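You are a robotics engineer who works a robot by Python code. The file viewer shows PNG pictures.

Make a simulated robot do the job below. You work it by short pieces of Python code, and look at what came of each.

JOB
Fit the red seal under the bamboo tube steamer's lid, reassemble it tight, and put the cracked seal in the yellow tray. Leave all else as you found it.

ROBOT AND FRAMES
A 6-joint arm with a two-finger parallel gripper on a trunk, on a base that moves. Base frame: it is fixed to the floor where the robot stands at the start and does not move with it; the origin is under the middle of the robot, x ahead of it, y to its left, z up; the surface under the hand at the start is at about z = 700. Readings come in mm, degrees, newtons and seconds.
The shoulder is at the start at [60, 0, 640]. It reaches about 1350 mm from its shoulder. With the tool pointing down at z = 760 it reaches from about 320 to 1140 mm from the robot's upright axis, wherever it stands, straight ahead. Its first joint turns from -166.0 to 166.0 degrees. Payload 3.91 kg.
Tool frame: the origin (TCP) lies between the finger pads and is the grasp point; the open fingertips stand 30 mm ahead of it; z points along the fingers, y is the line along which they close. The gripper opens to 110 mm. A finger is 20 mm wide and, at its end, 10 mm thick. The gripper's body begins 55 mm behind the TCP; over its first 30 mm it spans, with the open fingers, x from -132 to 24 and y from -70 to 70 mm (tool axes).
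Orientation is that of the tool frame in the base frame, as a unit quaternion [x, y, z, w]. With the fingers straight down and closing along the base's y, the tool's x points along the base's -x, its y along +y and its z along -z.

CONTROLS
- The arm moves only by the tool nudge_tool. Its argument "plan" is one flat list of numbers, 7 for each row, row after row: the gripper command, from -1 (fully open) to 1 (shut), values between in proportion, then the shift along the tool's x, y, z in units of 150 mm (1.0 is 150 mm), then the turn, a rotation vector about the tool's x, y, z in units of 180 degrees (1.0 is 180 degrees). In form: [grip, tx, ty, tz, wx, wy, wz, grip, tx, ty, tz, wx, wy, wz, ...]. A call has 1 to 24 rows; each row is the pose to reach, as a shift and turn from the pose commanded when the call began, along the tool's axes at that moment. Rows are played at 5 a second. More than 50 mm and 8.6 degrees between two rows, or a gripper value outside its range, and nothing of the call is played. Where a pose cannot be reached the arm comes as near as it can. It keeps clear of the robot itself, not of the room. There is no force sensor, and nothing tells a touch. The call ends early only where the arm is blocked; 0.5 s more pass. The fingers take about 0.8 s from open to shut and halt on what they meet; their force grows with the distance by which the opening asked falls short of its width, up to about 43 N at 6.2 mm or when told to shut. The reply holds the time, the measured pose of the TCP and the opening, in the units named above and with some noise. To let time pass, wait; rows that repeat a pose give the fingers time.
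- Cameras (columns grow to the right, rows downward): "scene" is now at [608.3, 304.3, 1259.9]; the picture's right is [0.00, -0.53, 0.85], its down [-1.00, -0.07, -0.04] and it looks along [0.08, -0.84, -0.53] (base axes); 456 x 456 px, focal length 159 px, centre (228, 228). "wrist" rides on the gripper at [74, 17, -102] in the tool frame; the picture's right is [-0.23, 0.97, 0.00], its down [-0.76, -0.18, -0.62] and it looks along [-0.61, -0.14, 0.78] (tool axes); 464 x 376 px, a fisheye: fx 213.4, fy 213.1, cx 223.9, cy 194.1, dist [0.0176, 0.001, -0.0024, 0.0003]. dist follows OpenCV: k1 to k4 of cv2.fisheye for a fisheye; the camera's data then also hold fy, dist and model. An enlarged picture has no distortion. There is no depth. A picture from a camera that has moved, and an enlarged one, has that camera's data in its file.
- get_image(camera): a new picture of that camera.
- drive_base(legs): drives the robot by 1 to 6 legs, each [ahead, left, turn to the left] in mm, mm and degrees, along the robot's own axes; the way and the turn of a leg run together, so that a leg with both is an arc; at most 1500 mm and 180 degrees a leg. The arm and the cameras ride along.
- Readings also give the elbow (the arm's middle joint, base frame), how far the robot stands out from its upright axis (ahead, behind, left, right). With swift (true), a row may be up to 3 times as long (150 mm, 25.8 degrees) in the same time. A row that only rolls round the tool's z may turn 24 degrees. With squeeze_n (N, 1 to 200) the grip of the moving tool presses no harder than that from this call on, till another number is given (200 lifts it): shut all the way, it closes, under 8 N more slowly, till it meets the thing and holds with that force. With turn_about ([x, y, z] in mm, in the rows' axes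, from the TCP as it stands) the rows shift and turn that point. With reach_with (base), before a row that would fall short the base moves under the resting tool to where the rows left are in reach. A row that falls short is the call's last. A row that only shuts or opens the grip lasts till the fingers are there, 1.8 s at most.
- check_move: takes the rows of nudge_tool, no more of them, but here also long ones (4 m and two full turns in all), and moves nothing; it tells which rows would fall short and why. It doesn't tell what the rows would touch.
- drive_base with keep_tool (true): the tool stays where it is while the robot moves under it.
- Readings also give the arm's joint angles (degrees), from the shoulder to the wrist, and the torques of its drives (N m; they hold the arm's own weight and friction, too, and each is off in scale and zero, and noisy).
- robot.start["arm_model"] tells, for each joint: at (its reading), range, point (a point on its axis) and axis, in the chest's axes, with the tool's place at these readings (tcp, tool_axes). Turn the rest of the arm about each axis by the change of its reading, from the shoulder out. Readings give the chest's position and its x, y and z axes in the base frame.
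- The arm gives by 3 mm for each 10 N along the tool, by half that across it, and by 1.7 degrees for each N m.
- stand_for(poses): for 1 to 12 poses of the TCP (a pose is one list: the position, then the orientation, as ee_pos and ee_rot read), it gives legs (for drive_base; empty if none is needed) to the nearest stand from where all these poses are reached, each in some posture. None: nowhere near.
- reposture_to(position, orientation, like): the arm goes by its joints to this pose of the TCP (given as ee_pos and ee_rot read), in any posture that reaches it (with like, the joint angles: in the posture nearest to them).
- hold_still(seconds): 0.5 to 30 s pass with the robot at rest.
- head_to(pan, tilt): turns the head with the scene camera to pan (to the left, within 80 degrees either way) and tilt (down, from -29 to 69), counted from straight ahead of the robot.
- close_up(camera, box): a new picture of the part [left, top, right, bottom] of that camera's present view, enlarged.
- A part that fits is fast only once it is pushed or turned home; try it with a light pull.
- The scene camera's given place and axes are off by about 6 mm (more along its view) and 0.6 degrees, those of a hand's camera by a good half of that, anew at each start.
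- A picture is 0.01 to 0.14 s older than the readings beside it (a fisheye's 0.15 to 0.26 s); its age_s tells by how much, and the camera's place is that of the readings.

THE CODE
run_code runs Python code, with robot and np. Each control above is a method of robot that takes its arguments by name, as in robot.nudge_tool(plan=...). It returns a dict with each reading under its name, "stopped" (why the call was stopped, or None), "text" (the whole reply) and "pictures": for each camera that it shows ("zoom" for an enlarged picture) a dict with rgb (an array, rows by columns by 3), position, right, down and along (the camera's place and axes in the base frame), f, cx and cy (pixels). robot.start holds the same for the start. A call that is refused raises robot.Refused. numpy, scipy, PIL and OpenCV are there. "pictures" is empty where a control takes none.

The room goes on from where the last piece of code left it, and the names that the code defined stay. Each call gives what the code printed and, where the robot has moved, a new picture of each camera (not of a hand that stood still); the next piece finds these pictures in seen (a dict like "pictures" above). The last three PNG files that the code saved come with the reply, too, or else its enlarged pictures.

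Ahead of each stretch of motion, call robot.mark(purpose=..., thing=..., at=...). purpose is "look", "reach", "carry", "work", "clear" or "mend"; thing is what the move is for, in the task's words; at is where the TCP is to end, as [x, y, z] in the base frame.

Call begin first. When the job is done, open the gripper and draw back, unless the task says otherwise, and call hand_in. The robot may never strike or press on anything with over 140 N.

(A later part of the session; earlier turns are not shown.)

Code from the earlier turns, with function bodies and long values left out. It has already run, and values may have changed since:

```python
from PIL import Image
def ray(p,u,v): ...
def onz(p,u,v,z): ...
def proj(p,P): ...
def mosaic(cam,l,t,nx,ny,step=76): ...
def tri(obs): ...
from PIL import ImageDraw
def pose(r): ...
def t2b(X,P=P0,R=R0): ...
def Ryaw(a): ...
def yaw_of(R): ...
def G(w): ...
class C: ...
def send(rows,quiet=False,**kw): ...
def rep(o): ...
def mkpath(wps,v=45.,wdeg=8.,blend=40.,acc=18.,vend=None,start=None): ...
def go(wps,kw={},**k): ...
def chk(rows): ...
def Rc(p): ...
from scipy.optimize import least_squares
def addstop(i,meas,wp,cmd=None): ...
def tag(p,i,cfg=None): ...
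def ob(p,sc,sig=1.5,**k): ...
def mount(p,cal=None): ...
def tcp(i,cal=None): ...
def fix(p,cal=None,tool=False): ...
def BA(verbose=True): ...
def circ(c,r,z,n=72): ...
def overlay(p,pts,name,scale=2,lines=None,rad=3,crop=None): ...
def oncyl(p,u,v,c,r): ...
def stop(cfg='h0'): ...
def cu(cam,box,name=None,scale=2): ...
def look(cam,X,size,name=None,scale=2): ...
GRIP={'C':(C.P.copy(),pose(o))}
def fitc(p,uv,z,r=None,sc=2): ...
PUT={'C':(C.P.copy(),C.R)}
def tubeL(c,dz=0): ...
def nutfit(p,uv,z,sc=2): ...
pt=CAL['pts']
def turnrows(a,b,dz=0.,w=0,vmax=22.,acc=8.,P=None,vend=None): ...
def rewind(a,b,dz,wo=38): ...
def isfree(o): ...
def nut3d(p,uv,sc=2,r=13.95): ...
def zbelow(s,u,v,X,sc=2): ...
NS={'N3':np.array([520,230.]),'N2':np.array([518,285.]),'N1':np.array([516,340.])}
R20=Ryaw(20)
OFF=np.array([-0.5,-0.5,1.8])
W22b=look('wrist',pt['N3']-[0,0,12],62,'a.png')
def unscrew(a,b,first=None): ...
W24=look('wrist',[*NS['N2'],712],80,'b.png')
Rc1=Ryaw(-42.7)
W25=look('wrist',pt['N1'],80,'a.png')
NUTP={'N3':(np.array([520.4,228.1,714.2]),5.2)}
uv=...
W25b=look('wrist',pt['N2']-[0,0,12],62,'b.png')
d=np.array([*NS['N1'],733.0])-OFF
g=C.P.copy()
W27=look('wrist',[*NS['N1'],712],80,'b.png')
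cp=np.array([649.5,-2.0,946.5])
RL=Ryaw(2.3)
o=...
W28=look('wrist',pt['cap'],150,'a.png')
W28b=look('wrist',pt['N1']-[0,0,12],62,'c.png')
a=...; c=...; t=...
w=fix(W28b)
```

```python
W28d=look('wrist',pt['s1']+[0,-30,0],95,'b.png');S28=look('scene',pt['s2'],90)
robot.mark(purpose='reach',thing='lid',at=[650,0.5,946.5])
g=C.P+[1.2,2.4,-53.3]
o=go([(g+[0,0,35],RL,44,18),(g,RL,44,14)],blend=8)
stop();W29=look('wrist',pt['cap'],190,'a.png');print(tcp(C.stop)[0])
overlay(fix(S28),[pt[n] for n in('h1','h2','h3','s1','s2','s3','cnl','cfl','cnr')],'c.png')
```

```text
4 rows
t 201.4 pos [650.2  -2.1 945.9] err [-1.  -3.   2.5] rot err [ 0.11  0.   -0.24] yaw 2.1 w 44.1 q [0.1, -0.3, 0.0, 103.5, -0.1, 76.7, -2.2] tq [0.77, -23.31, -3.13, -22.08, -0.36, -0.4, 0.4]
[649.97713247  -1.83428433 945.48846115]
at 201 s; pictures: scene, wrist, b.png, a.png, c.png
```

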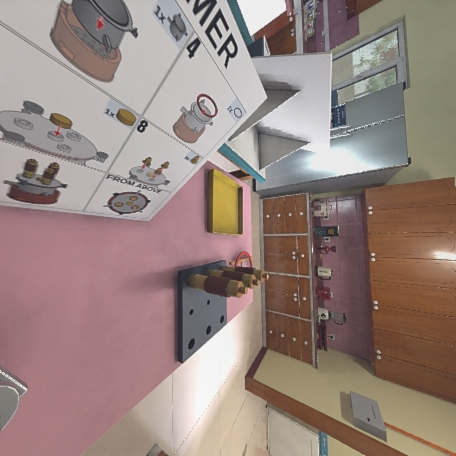

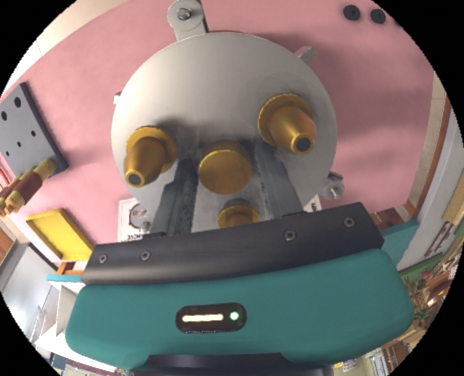

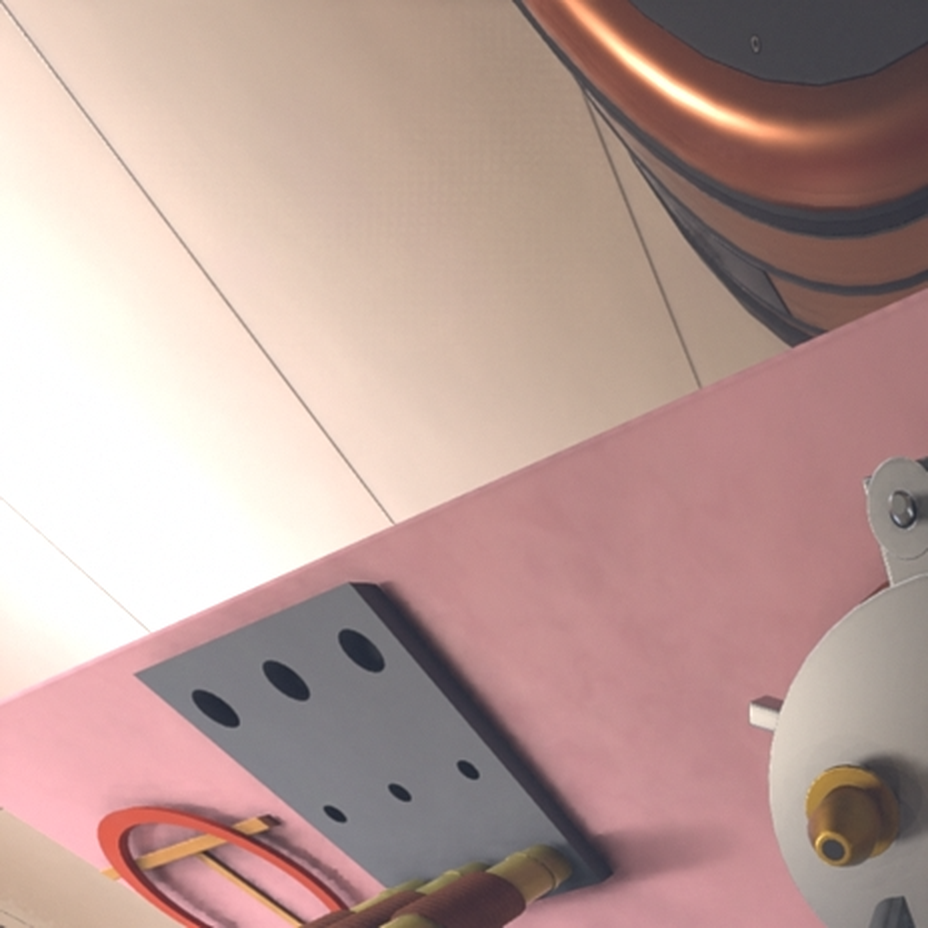

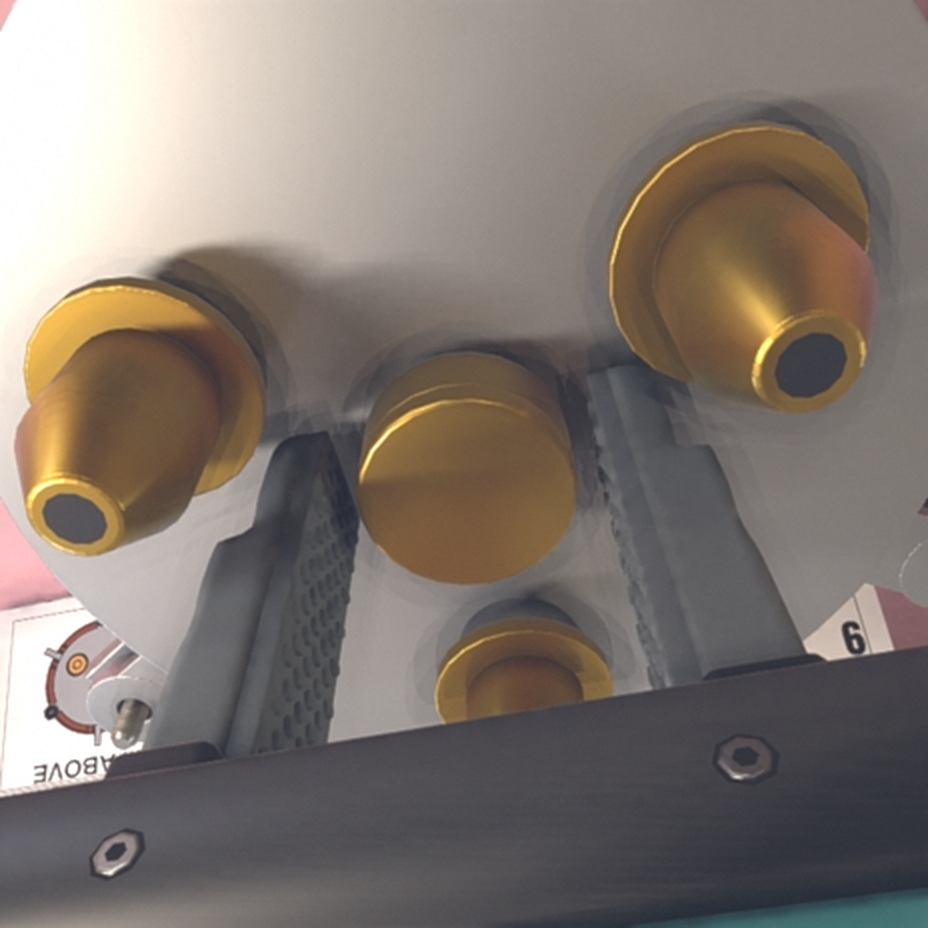

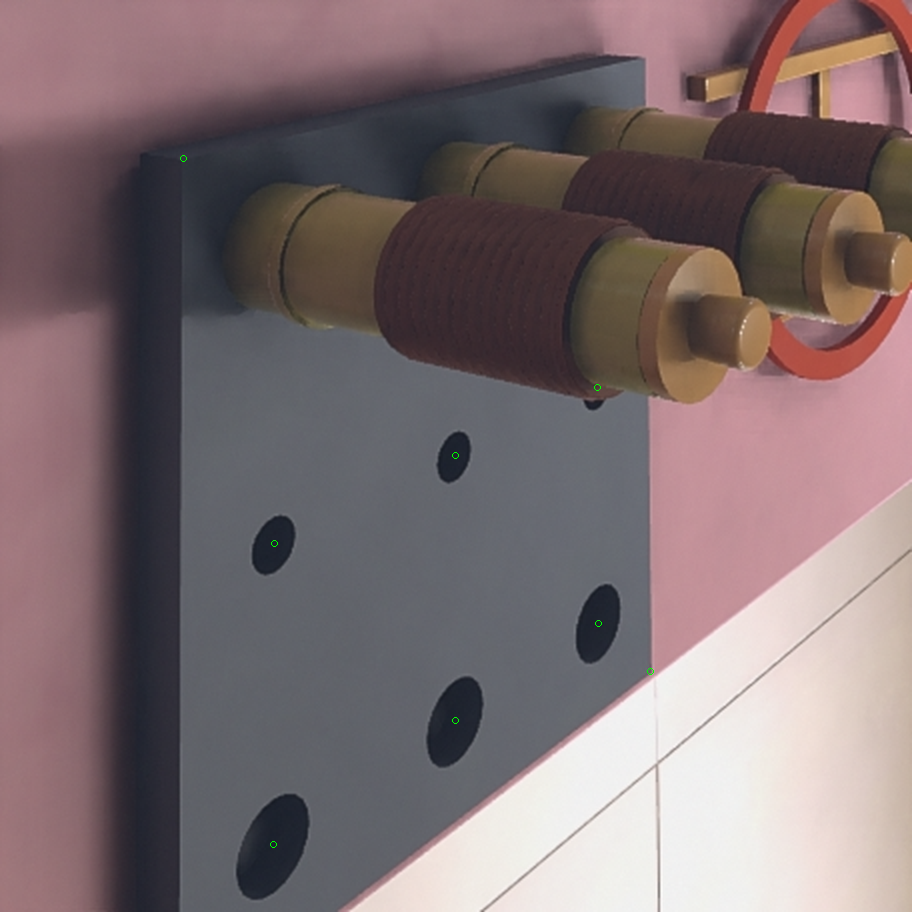

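```python
w=fix(W29);Pt,Rt=tcp(C.stop)
c,e=fitc(w,[(358,490),(380,435),(470,399),(545,422),(578,480),(550,550),(470,584),(390,555)],932.3);print('cap',c,e,Pt)
for n,(u,v) in dict(zA=(811,365),zC=(76,517)).items(): print(n,onz(w,u/2,v/2,957.7).round(1))
dy=c[1]-Pt[1];print(dy)
assert abs(dy)<3.2
robot.mark(purpose='work',thing='lid',at=[650,0,965])
g=C.P+[0,dy*0.8,0]
o=send([(g,RL,41),(g,RL,0)])
stop();W30=look('wrist',pt['cap'],190);W30a=look('wrist',[544,-4,912],62,'a.png');W30b=look('wrist',[696,91,912],62);W30c=look('wrist',[704,-90,912],62)
GRIP['lid']=(C.P.copy(),pose(o),C.stop)
o=go([(g+[0,0,6],RL,0,4)])
stop();W31=look('wrist',pt['cap'],190,'b.png');W31a=look('wrist',[544,-4,912],62,'c.png');print(tcp(C.stop)[0])
```

```text
cap [648.57  -1.5   17.74] 0.23 [649.97713247  -1.83428433 945.48846115]
zA [621.9  43.1 957.7]
zC [625.3 -48.9 957.7]
0.33428433383336853
t 202.2 pos [649.9  -1.8 945.5] err [-1.3 -3.   2.1] rot err [-0.    0.11 -0.24] yaw 2.1 w 35.1 q [0.0, -0.3, 0.0, 103.5, -0.1, 76.7, -2.1] tq [-0.03, -23.56, -2.46, -21.55, -0.12, -0.18, 0.44]
2 rows
t 203.0 pos [6.493e+02 3.000e-01 9.503e+02] err [-1.9 -0.9  0.9] rot err [-0.12  0.11 -0.12] yaw 2.2 w 35.1 q [0.0, -0.3, 0.0, 103.1, -0.1, 77.1, -2.1] tq [0.05, -27.3, -2.17, -24.95, 0.07, -0.36, 0.39]
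[6.49538744e+02 3.47769778e-01 9.50077402e+02]
at 203 s; pictures: scene, wrist, a.png, b.png, c.png
```

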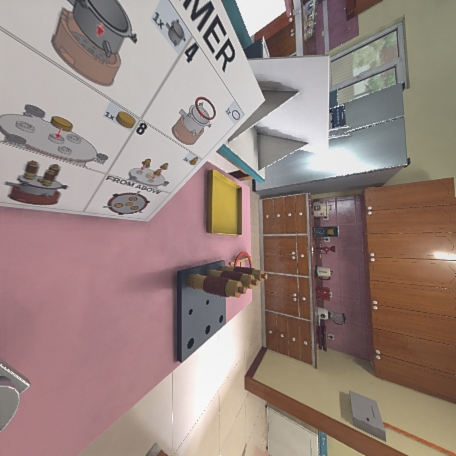

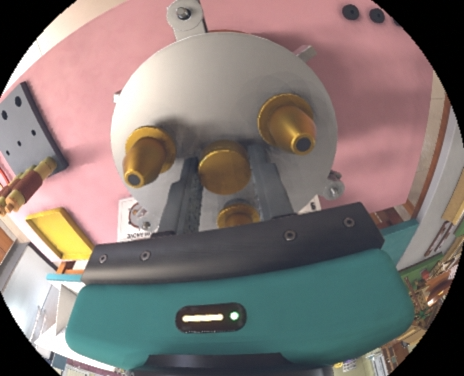

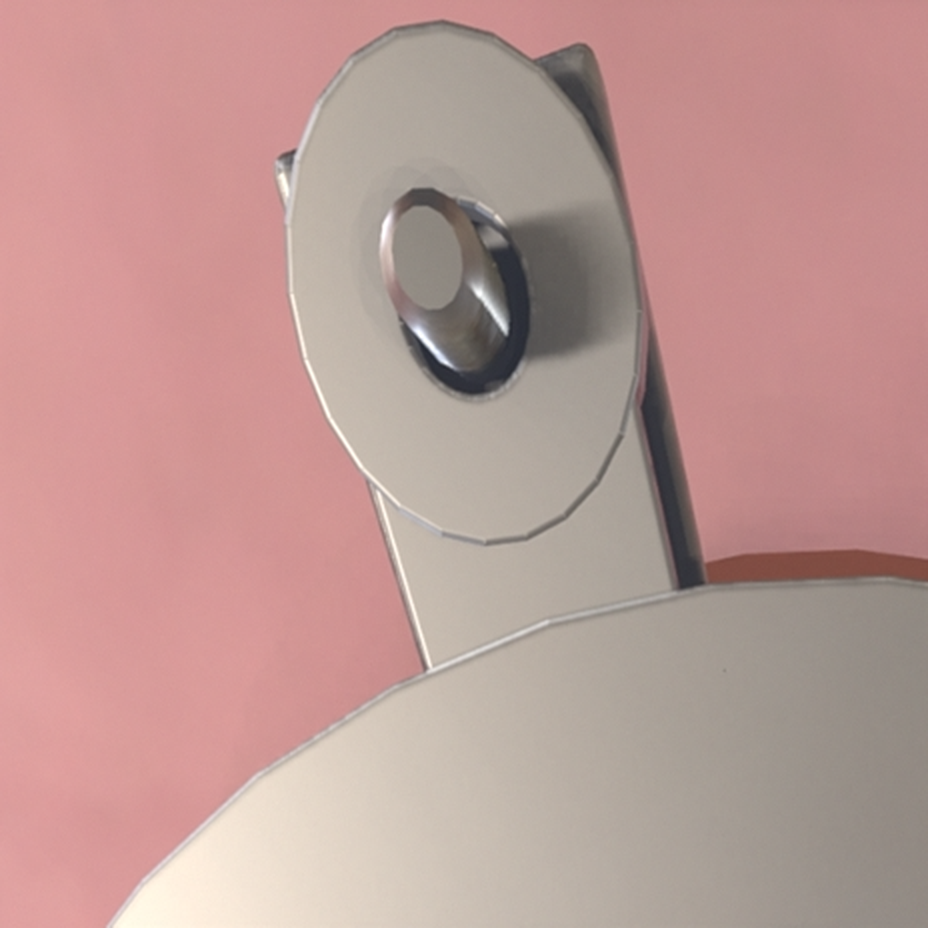

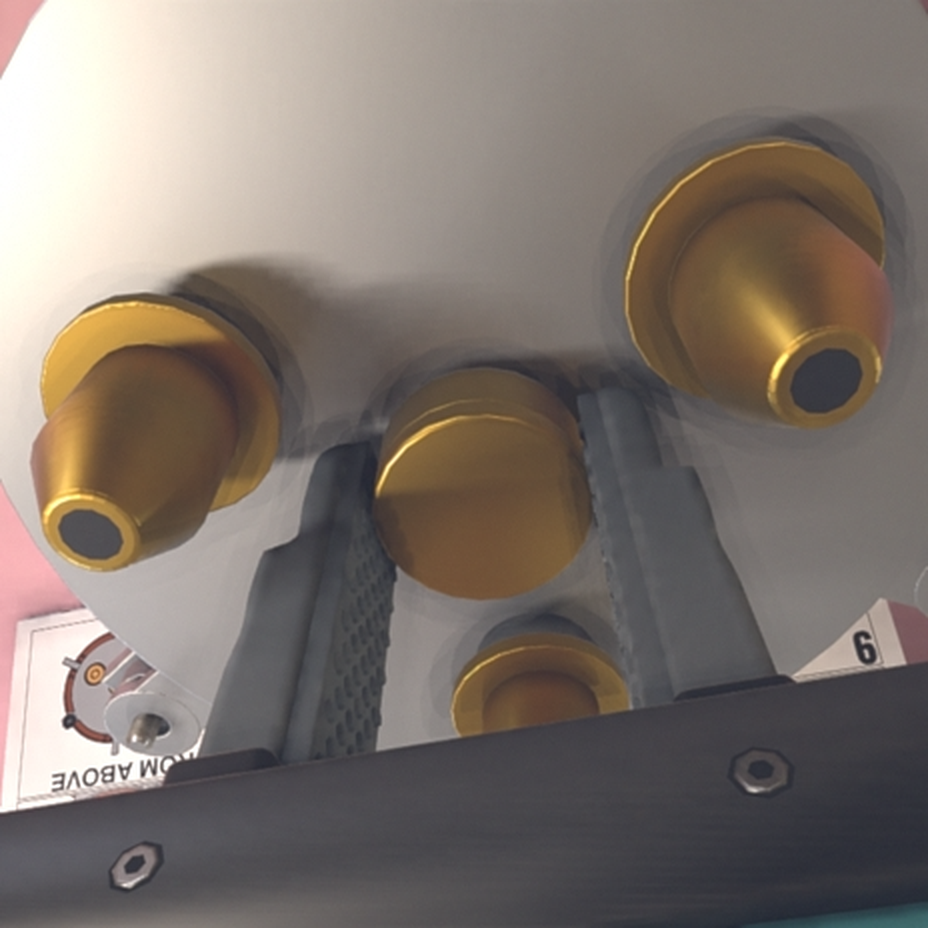

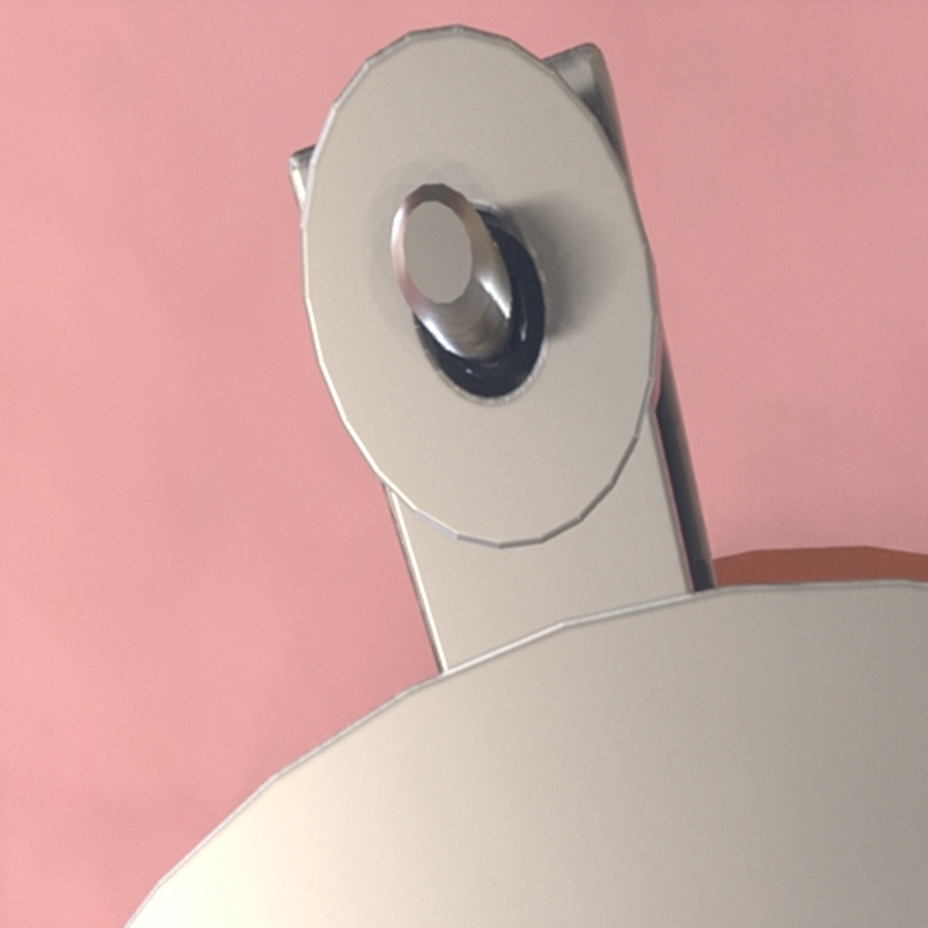

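```python
robot.mark(purpose='carry',thing='lid',at=[680,310,737])
g=C.P.copy();OFF=np.array([-0.7,-1.6,2.0]);LP=np.array([680,310.,737.3])
o=go([(g+[0,0,22],RL,0,9),(g+[0,0,70],RL,0),([678,300,1000],RL),(LP+[0,0,80]-OFF,RL),(LP+[0,0,13]-OFF,RL,None,20)],blend=45,v=40,acc=14)
stop();W32=look('wrist',LP+[-70,0,-30],190,'a.png');print(tcp(C.stop)[0])
```

```text
21 rows
t 207.7 pos [680.4 311.8 750.1] err [-0.3  0.2  1.8] rot err [-0.12  0.11 -0.24] yaw 2.1 w 35.1 q [-26.7, 15.0, 0.0, 105.9, -0.1, 59.0, 24.7] tq [0.44, -39.88, -2.41, -21.71, -0.37, -0.33, 0.49]
[681.23095082 312.90134634 750.28475428]
at 208 s; pictures: scene, wrist, a.png
```

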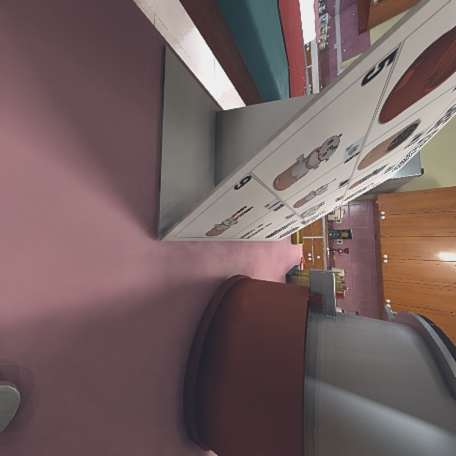

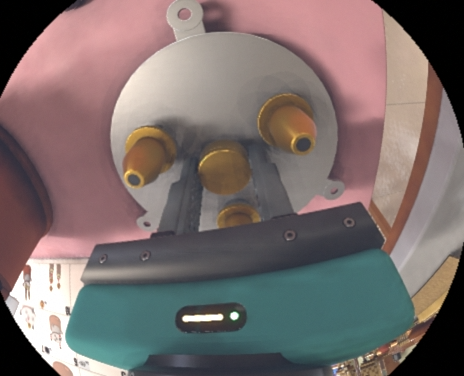

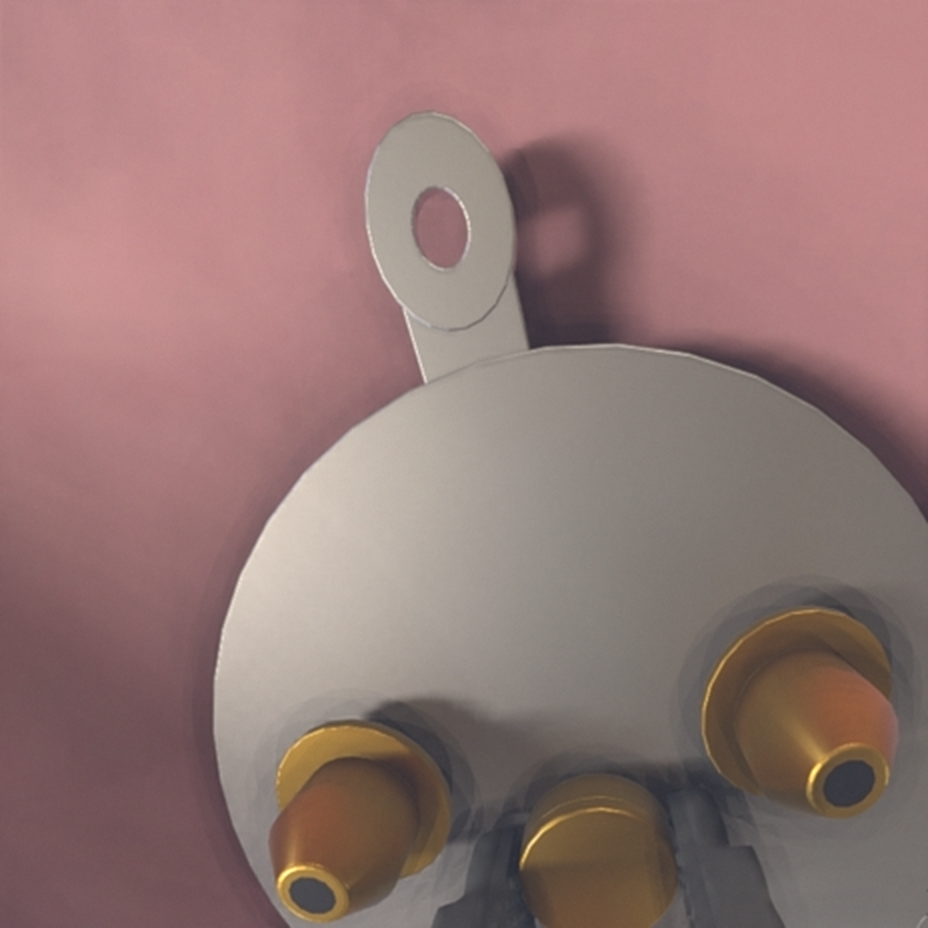

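```python
g=C.P.copy()
o=go([(g+[0,0,-7],RL,0,5)])
if o['joint torques'][1]<-37:
    o=go([(g+[0,0,-13],RL,0,4)])
stop();W33=look('wrist',LP+[-70,0,-30],190,'a.png');print(tcp(C.stop)[0])
```

```text
2 rows
t 209.3 pos [679.6 310.9 743.8] err [-1.1 -0.7  2.5] rot err [-0.12  0.11 -0.24] yaw 2.1 w 35.1 q [-26.7, 15.3, 0.0, 106.4, -0.1, 58.2, 24.6] tq [1.25, -39.92, -2.58, -22.24, -0.41, -0.27, 0.36]
2 rows
t 210.2 pos [680.3 310.7 737.6] err [-0.4 -0.9  2.3] rot err [-0.12  0.11 -0.24] yaw 2.1 w 35.1 q [-26.6, 15.4, 0.0, 106.8, -0.1, 57.7, 24.6] tq [0.21, -40.25, -2.28, -21.84, -0.31, -0.35, 0.35]
[681.03757224 310.40303055 737.58933202]
at 210 s; pictures: scene, wrist, a.png
```

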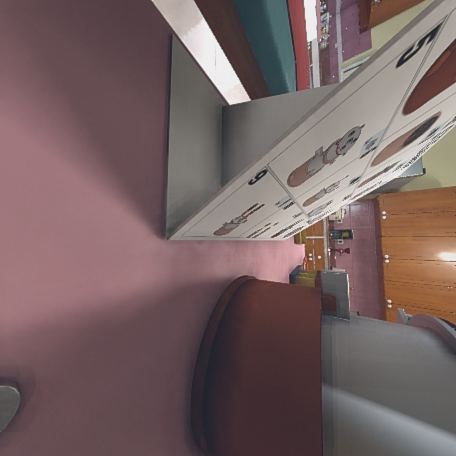

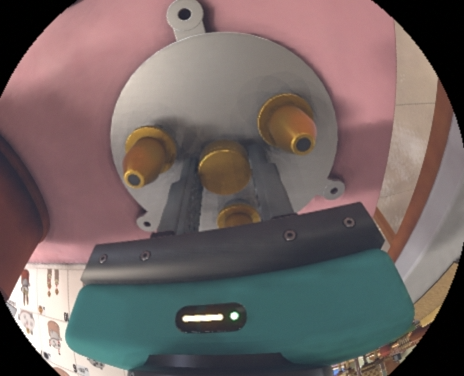

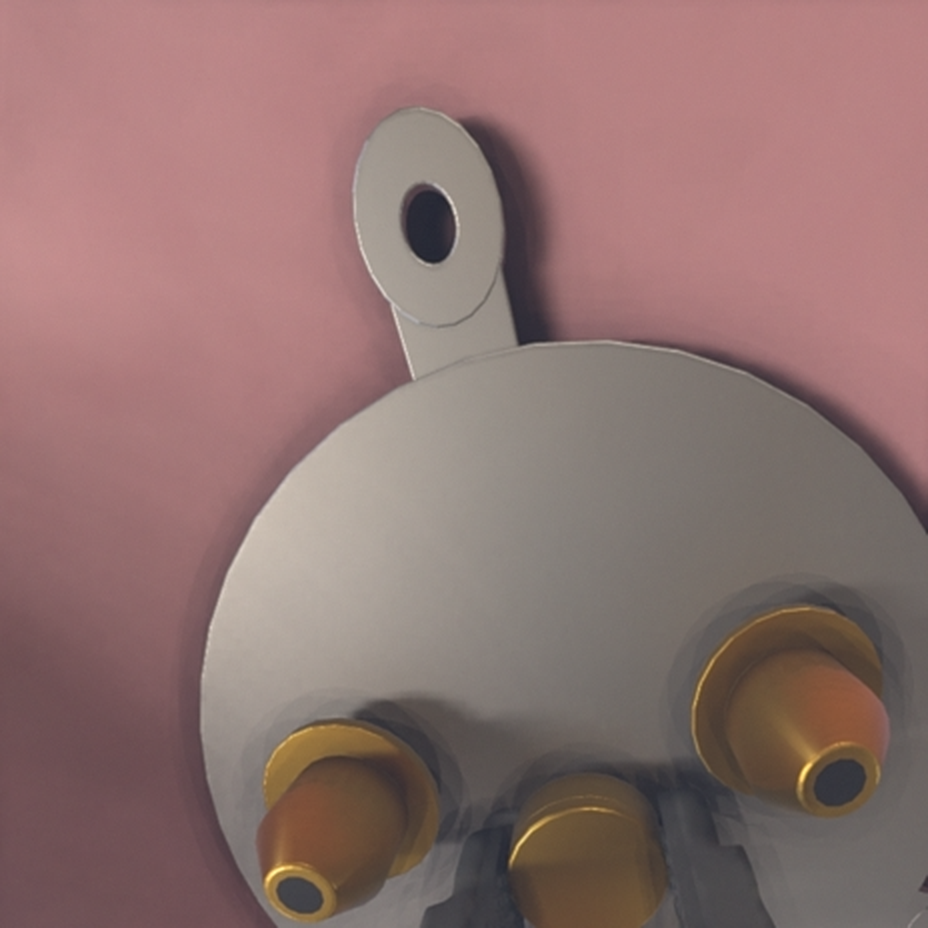

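```python
g=C.P.copy()
o=send([(g+[0,0,-2],RL,0),(g+[0,0,-3.2],RL,0)])
if o['joint torques'][1]<-37.5:
    o=send([(g+[0,0,-5.5],RL,0)])
stop();W33=look('wrist',LP+[-70,0,-30],190,'a.png');print(tcp(C.stop)[0])
```

```text
t 210.7 pos [680.2 310.4 735.2] err [-0.5 -1.2  3.1] rot err [-0.    0.11 -0.24] yaw 2.1 w 35.1 q [-26.6, 15.5, 0.0, 106.8, 0.0, 57.5, 24.5] tq [0.84, -37.7, -2.71, -19.66, -0.48, -0.23, 0.35]
t 211.1 pos [680.2 310.4 735.2] err [-0.5 -1.2  5.4] rot err [-0.    0.11 -0.24] yaw 2.1 w 35.1 q [-26.6, 15.6, 0.0, 106.8, 0.0, 57.5, 24.5] tq [1.45, -34.4, -2.42, -17.08, -0.45, -0.14, 0.38]
[680.34734084 310.64017696 735.28389753]
at 211 s; pictures: scene, wrist, a.png
```

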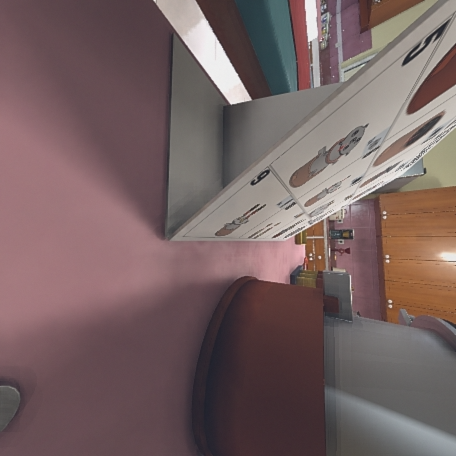

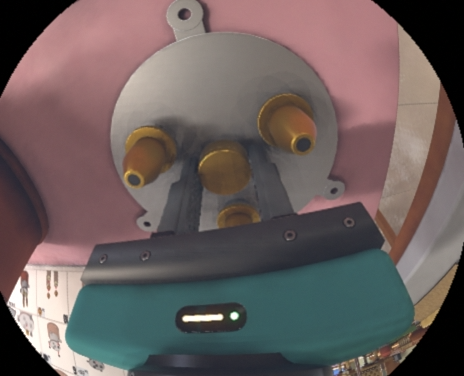

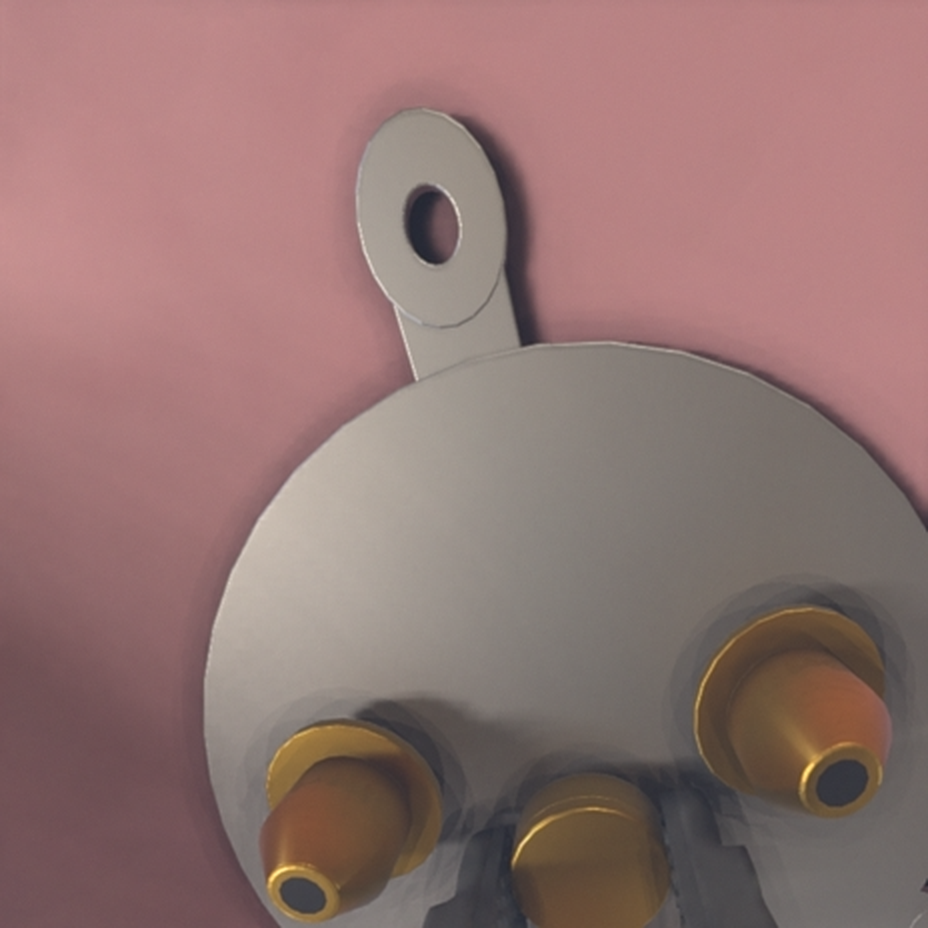

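```python
robot.mark(purpose='clear',thing='lid',at=[680,310,810])
g=C.P+[0,0,3.2];send([(g,RL,44)],quiet=True);PUT['lid']=(C.P.copy(),C.R)
CEN=np.array([648.3,-1.8,905]);Rs=Ryaw(32.3)
def pol(c,r,a,z): return np.array([c[0]+r*np.cos(np.radians(a)),c[1]+r*np.sin(np.radians(a)),z])
sp=pol(CEN,80,122.3,985)
robot.mark(purpose='reach',thing='cracked seal',at=[*sp[:2],930])
o=go([(g+[0,0,75],RL,44),([650,255,1010],Ryaw(15),40),(sp+[0,0,35]-OFF,Rs,36),(sp-OFF,Rs,36,20)],blend=40)
stop();W34=look('wrist',CEN+[-20,20,0],220,'a.png');W34b=look('wrist',pol(CEN,80,135,905),70,'b.png');print(tcp(C.stop)[0])
```

```text
14 rows
t 215.2 pos [606.1  65.9 985.7] err [-0.2 -1.5  2.7] rot err [-0.05 -0.25 -0.03] yaw 32.3 w 36.1 q [-7.0, -4.6, 0.0, 103.8, -0.1, 80.5, -25.3] tq [0.2, -19.14, -2.52, -21.67, -0.32, -0.51, 0.41]
[605.80785583  66.79366416 985.74763639]
at 215 s; pictures: scene, wrist, a.png, b.png
```

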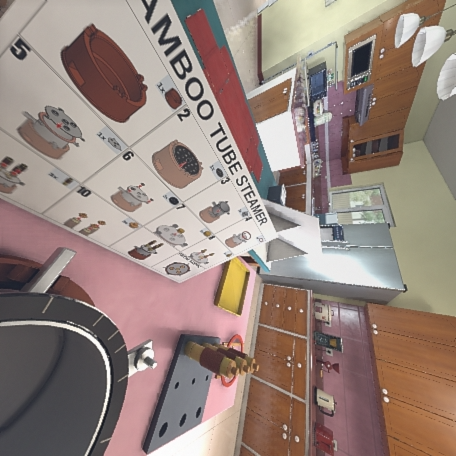

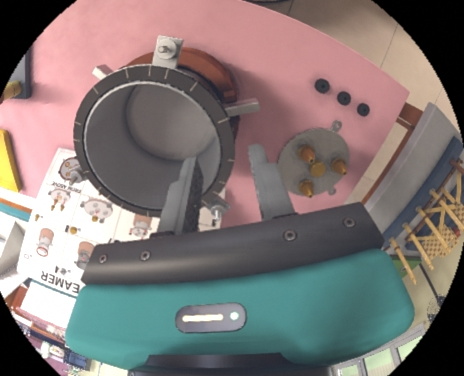

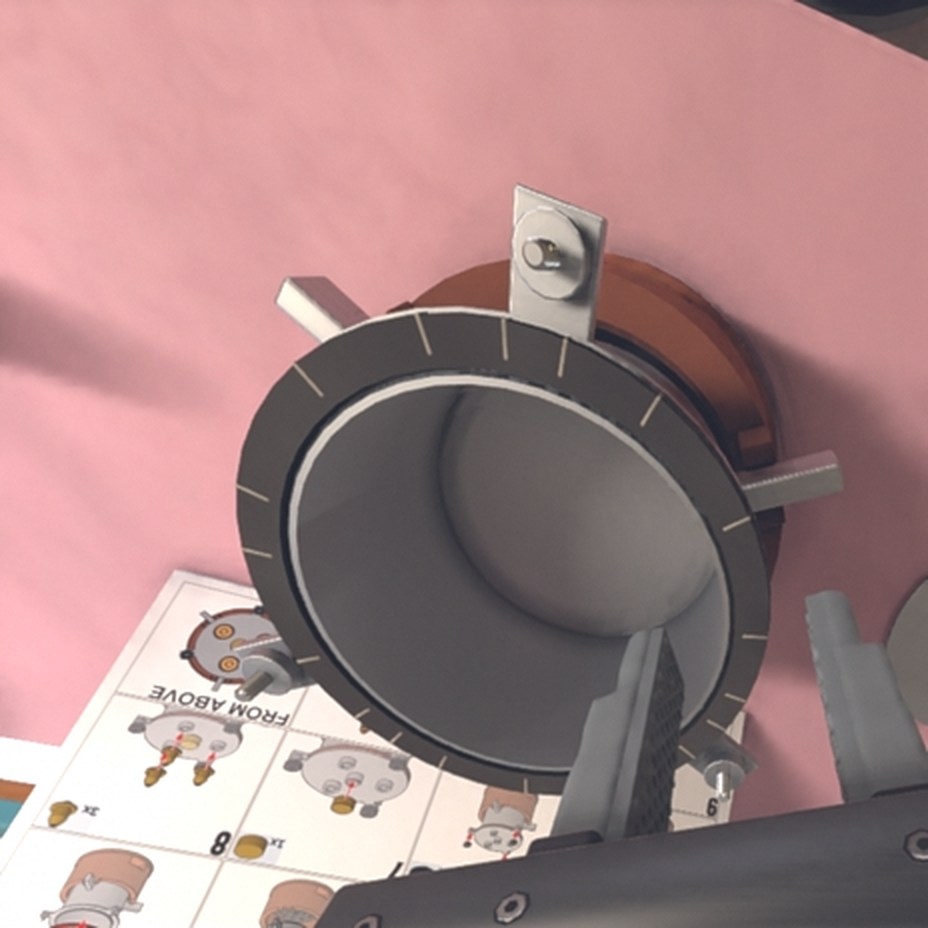

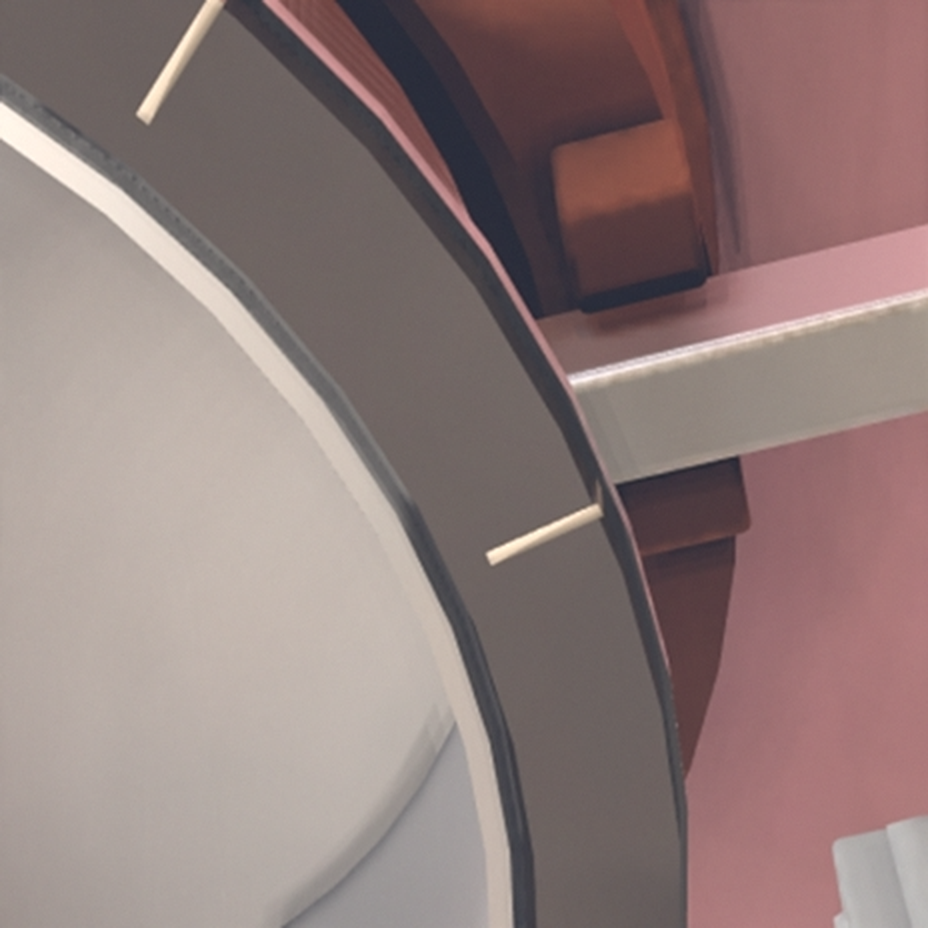

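```python
W34c=look('wrist',pol(CEN,76,265,905),62,'a.png');S34=look('scene',pol(CEN,78,310,905),76,'b.png');W34d=look('wrist',pol(CEN,80,310,905),62,'c.png')
```

```text
at 215 s; pictures: a.png, b.png, c.png
```

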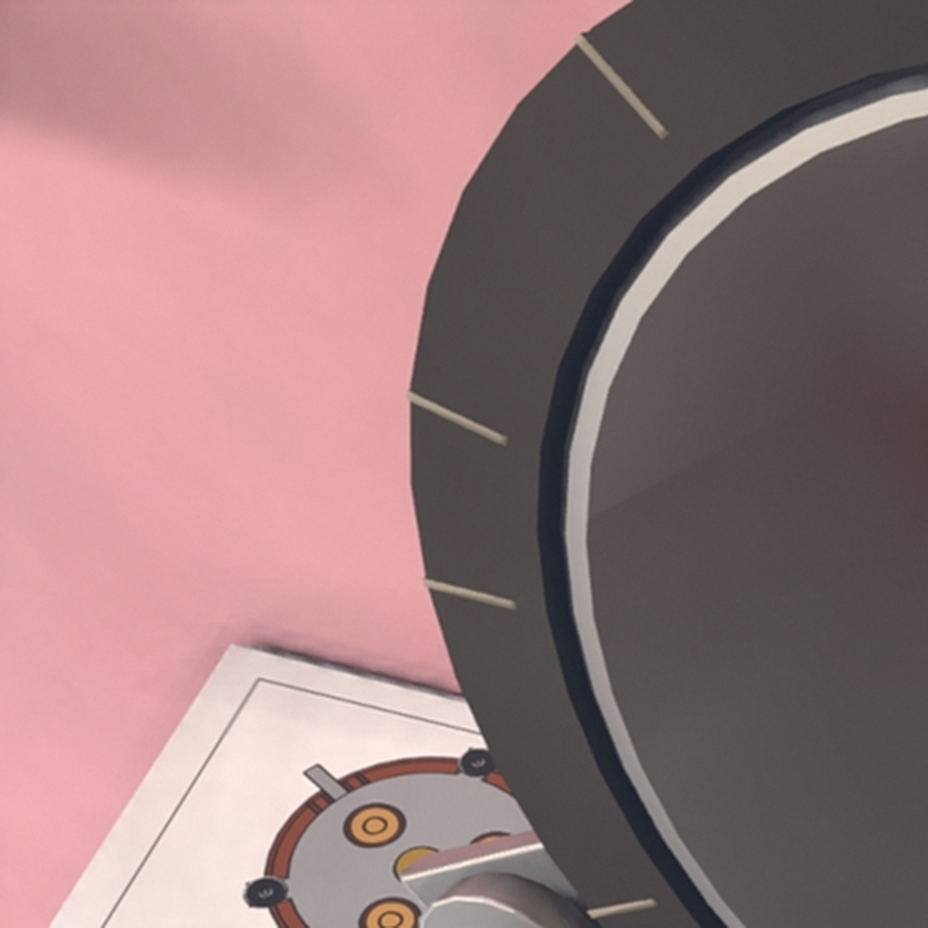

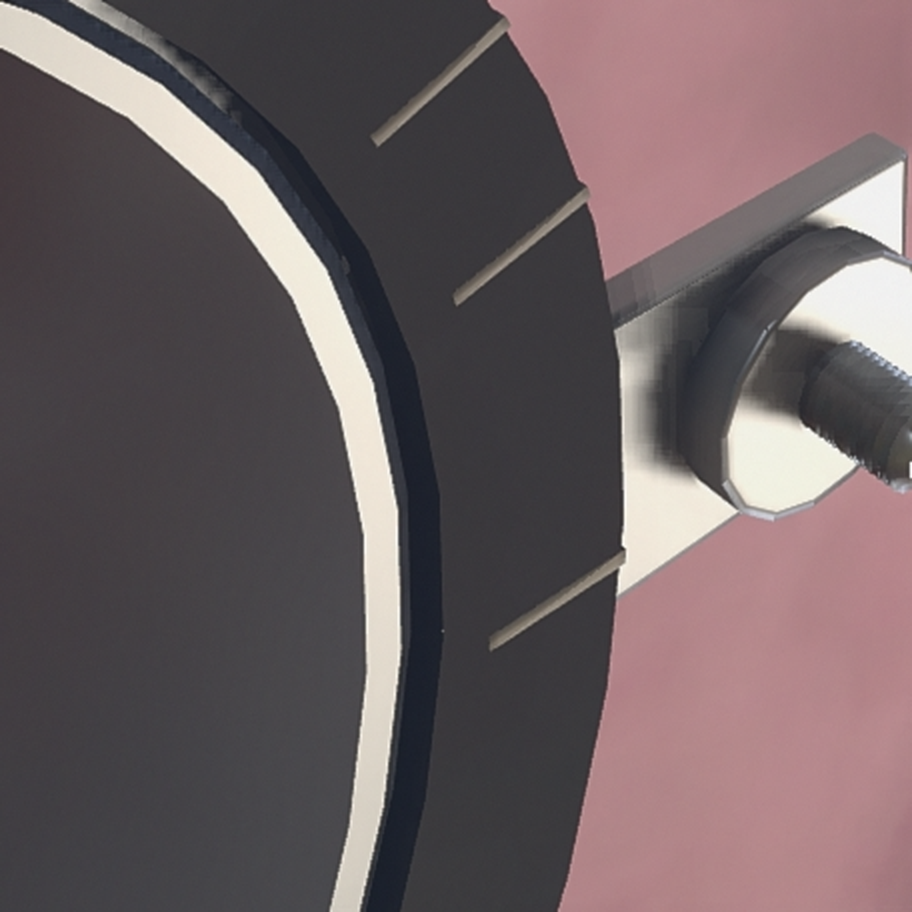

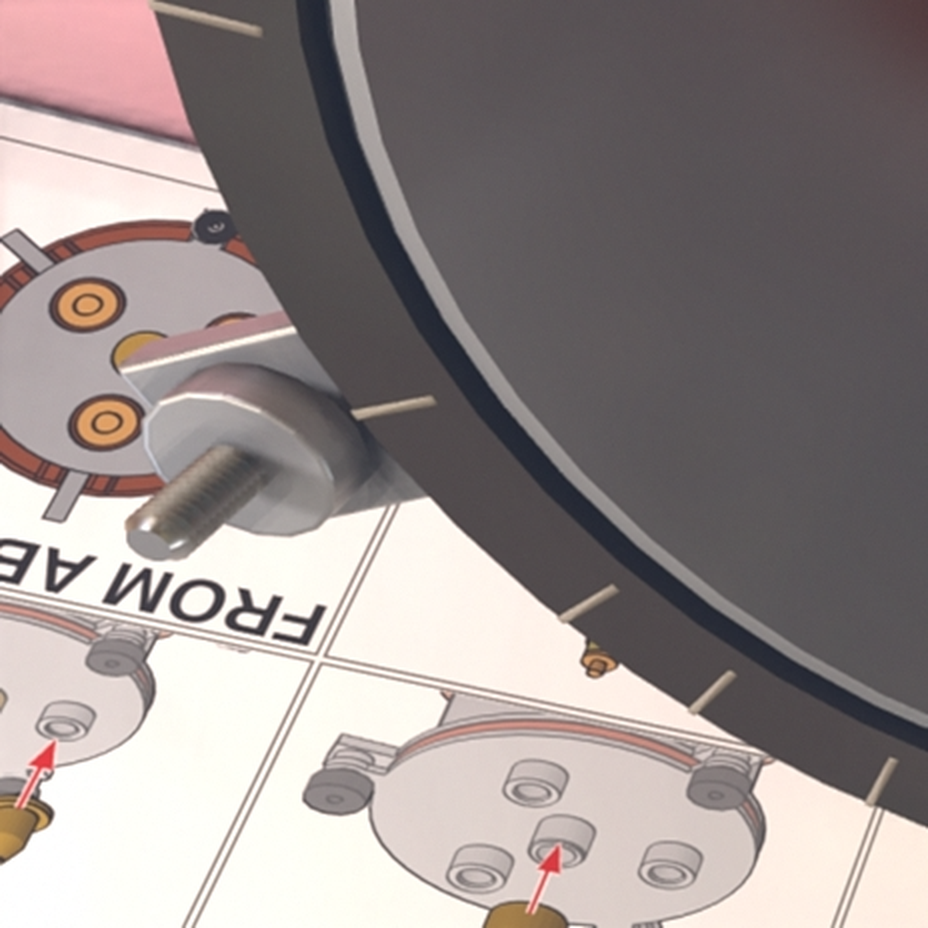

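```python
from scipy.ndimage import map_coordinates
def ringpics(cam,c,r,z,angs,size):
    return [look(cam,pol(c,r,a,z),size) for a in angs]
def unwrap(pics,c,z,r0,r1,dr=0.1,da=0.25,a0=0,a1=360):
    A=np.arange(a0,a1,da);Rr=np.arange(r0,r1,dr);aa,rr=np.meshgrid(np.radians(A),Rr)
    X=np.stack([c[0]+rr*np.cos(aa),c[1]+rr*np.sin(aa),np.full(aa.shape,z)],-1).reshape(-1,3)
    out=np.zeros((len(X),3));best=np.zeros(len(X))
    for p in pics:
        q=fix(p);uv=proj(q,X);H,W=p['rgb'].shape[:2];front=(X-q['position'])@q['along']>0
        m=np.minimum(np.minimum(uv[:,0],W-uv[:,0]),np.minimum(uv[:,1],H-uv[:,1]))*front
        m=np.tile(m.reshape(aa.shape).min(0),(len(Rr),1)).ravel();k=m>best
        for ch in range(3): out[k,ch]=map_coordinates(p['rgb'][...,ch].astype(float),[uv[k,1]-.5,uv[k,0]-.5],order=1)
        best[k]=m[k]
    return out.reshape(*aa.shape,3).astype(np.uint8),A,Rr
RPw=ringpics('wrist',CEN,79,907,range(0,360,24),62)
RPs=ringpics('scene',CEN,79,907,range(260,400,20),76)
Uw,A,Rr=unwrap(RPw,CEN,907.5,62,95);Us,_,_=unwrap(RPs,CEN,907.5,62,95)
im=Image.fromarray(np.vstack([Uw,Us]));d=ImageDraw.Draw(im)
for r in range(65,95,5):
    for k in(0,330): d.line([(0,(r-62)*10+k),(12,(r-62)*10+k)],fill=(0,255,0));d.text((14,(r-62)*10+k-5),str(r),fill=(0,255,0))
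im.save('a.png');print(fix(RPw[0])['position'],fix(RPs[0])['position'])
import os
Image.fromarray(Uw).save('b.png');Image.fromarray(Us).save('c.png')
```

```text
[ 531.30669892   38.65267564 1091.14386844] [ 751.79413134   57.07450328 1065.30581269]
at 215 s; pictures: a.png, b.png, c.png
```

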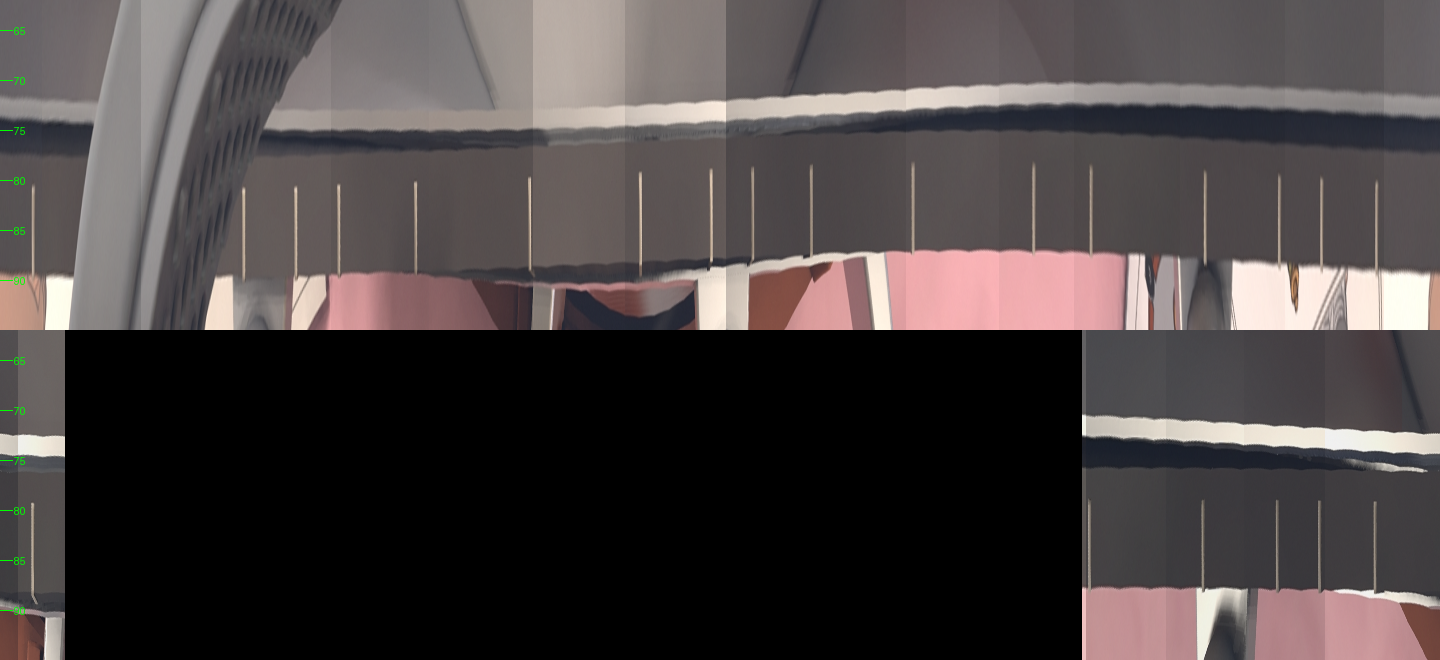

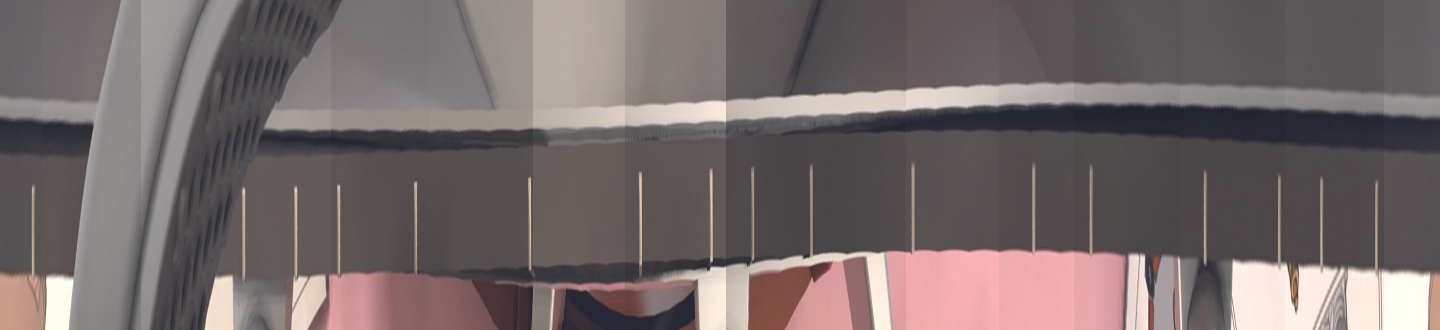

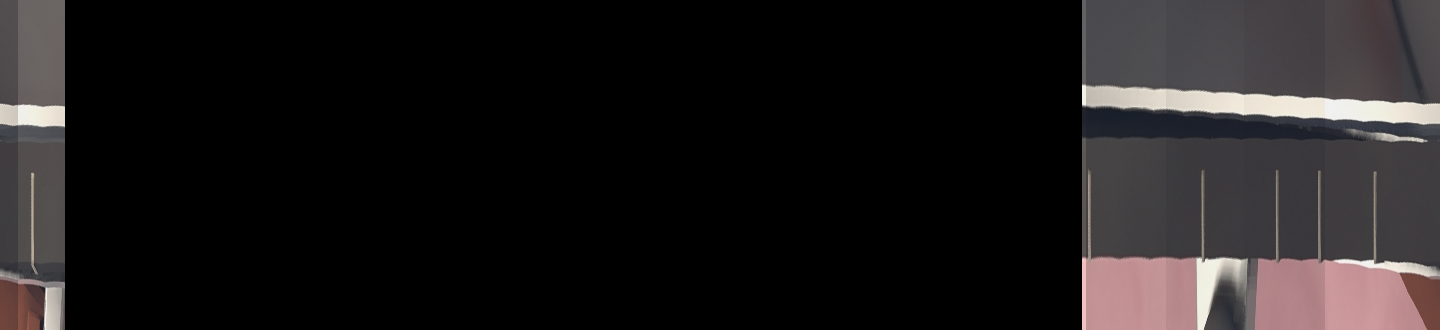

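```python
E={'so':([(0,274),(20,277),(90,273),(135,269),(180,261),(235,252),(262,251),(315,262),(355,272)],[(275,258),(295,258),(330,259)]),
'si':([(0,153),(20,156),(70,154),(100,151),(135,146),(180,137),(235,130),(262,130),(315,141),(355,152)],[(275,137),(300,137),(330,138),(8,141)]),
'lo':([(0,118),(20,123),(70,130),(100,130),(135,129),(180,122),(235,107),(262,105),(315,108),(355,117)],[(275,107),(300,112),(330,118),(355,124),(10,126)]),
'li':([(0,98),(20,102),(70,110),(100,110),(135,108),(180,101),(235,87),(262,83),(315,87),(355,96)],[(275,86),(300,91),(330,97),(355,102),(10,105)])}
cw=fix(RPw[0])['position'];cs=fix(RPs[0])['position']
def res(x,k,both=True):
    r=[]
    for cam,L in list(zip((cw,cs),E[k]))[:2 if both else 1]:
        for a,row in L:
            X=pol(CEN,62+row/10,a,907.5);X=cam+(X-cam)*(x[2]-cam[2])/(X[2]-cam[2]);r.append(np.linalg.norm(X[:2]-x[:2])-x[3])
    return np.array(r)
for k in E:
    s=least_squares(res,[648,-2,907,80],args=(k,));print(k,s.x.round(2),np.abs(s.fun).max().round(2))
# wrist only, common centre, seal top fixed at 908
for k in E:
    s=least_squares(lambda x:res([x[0],x[1],908,x[2]],k,False),[648,-2,80]);print(k,s.x.round(2),np.abs(s.fun).max().round(2))
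W34e=look('wrist',pol(CEN,104,182.3,910),62,'a.png');W34f=look('wrist',pol(CEN,104,62.3,912),62,'b.png');S34b=look('scene',pol(CEN,104,302.3,912),60,'c.png')
```

```text
so [ 6.4853e+02 -5.8000e-01  9.0825e+02  8.8210e+01] 0.32
si [ 6.4855e+02 -6.2000e-01  9.0841e+02  7.6000e+01] 0.29
lo [ 6.4857e+02 -6.8000e-01  9.0691e+02  7.4130e+01] 0.22
li [ 6.4854e+02 -6.3000e-01  9.0697e+02  7.2030e+01] 0.26
so [ 6.4869e+02 -5.7000e-01  8.8300e+01] 0.36
si [ 6.4881e+02 -6.4000e-01  7.6140e+01] 0.22
lo [ 6.4788e+02 -3.7000e-01  7.3660e+01] 0.25
li [ 6.4788e+02 -3.3000e-01  7.1590e+01] 0.23
at 215 s; pictures: a.png, b.png, c.png
```

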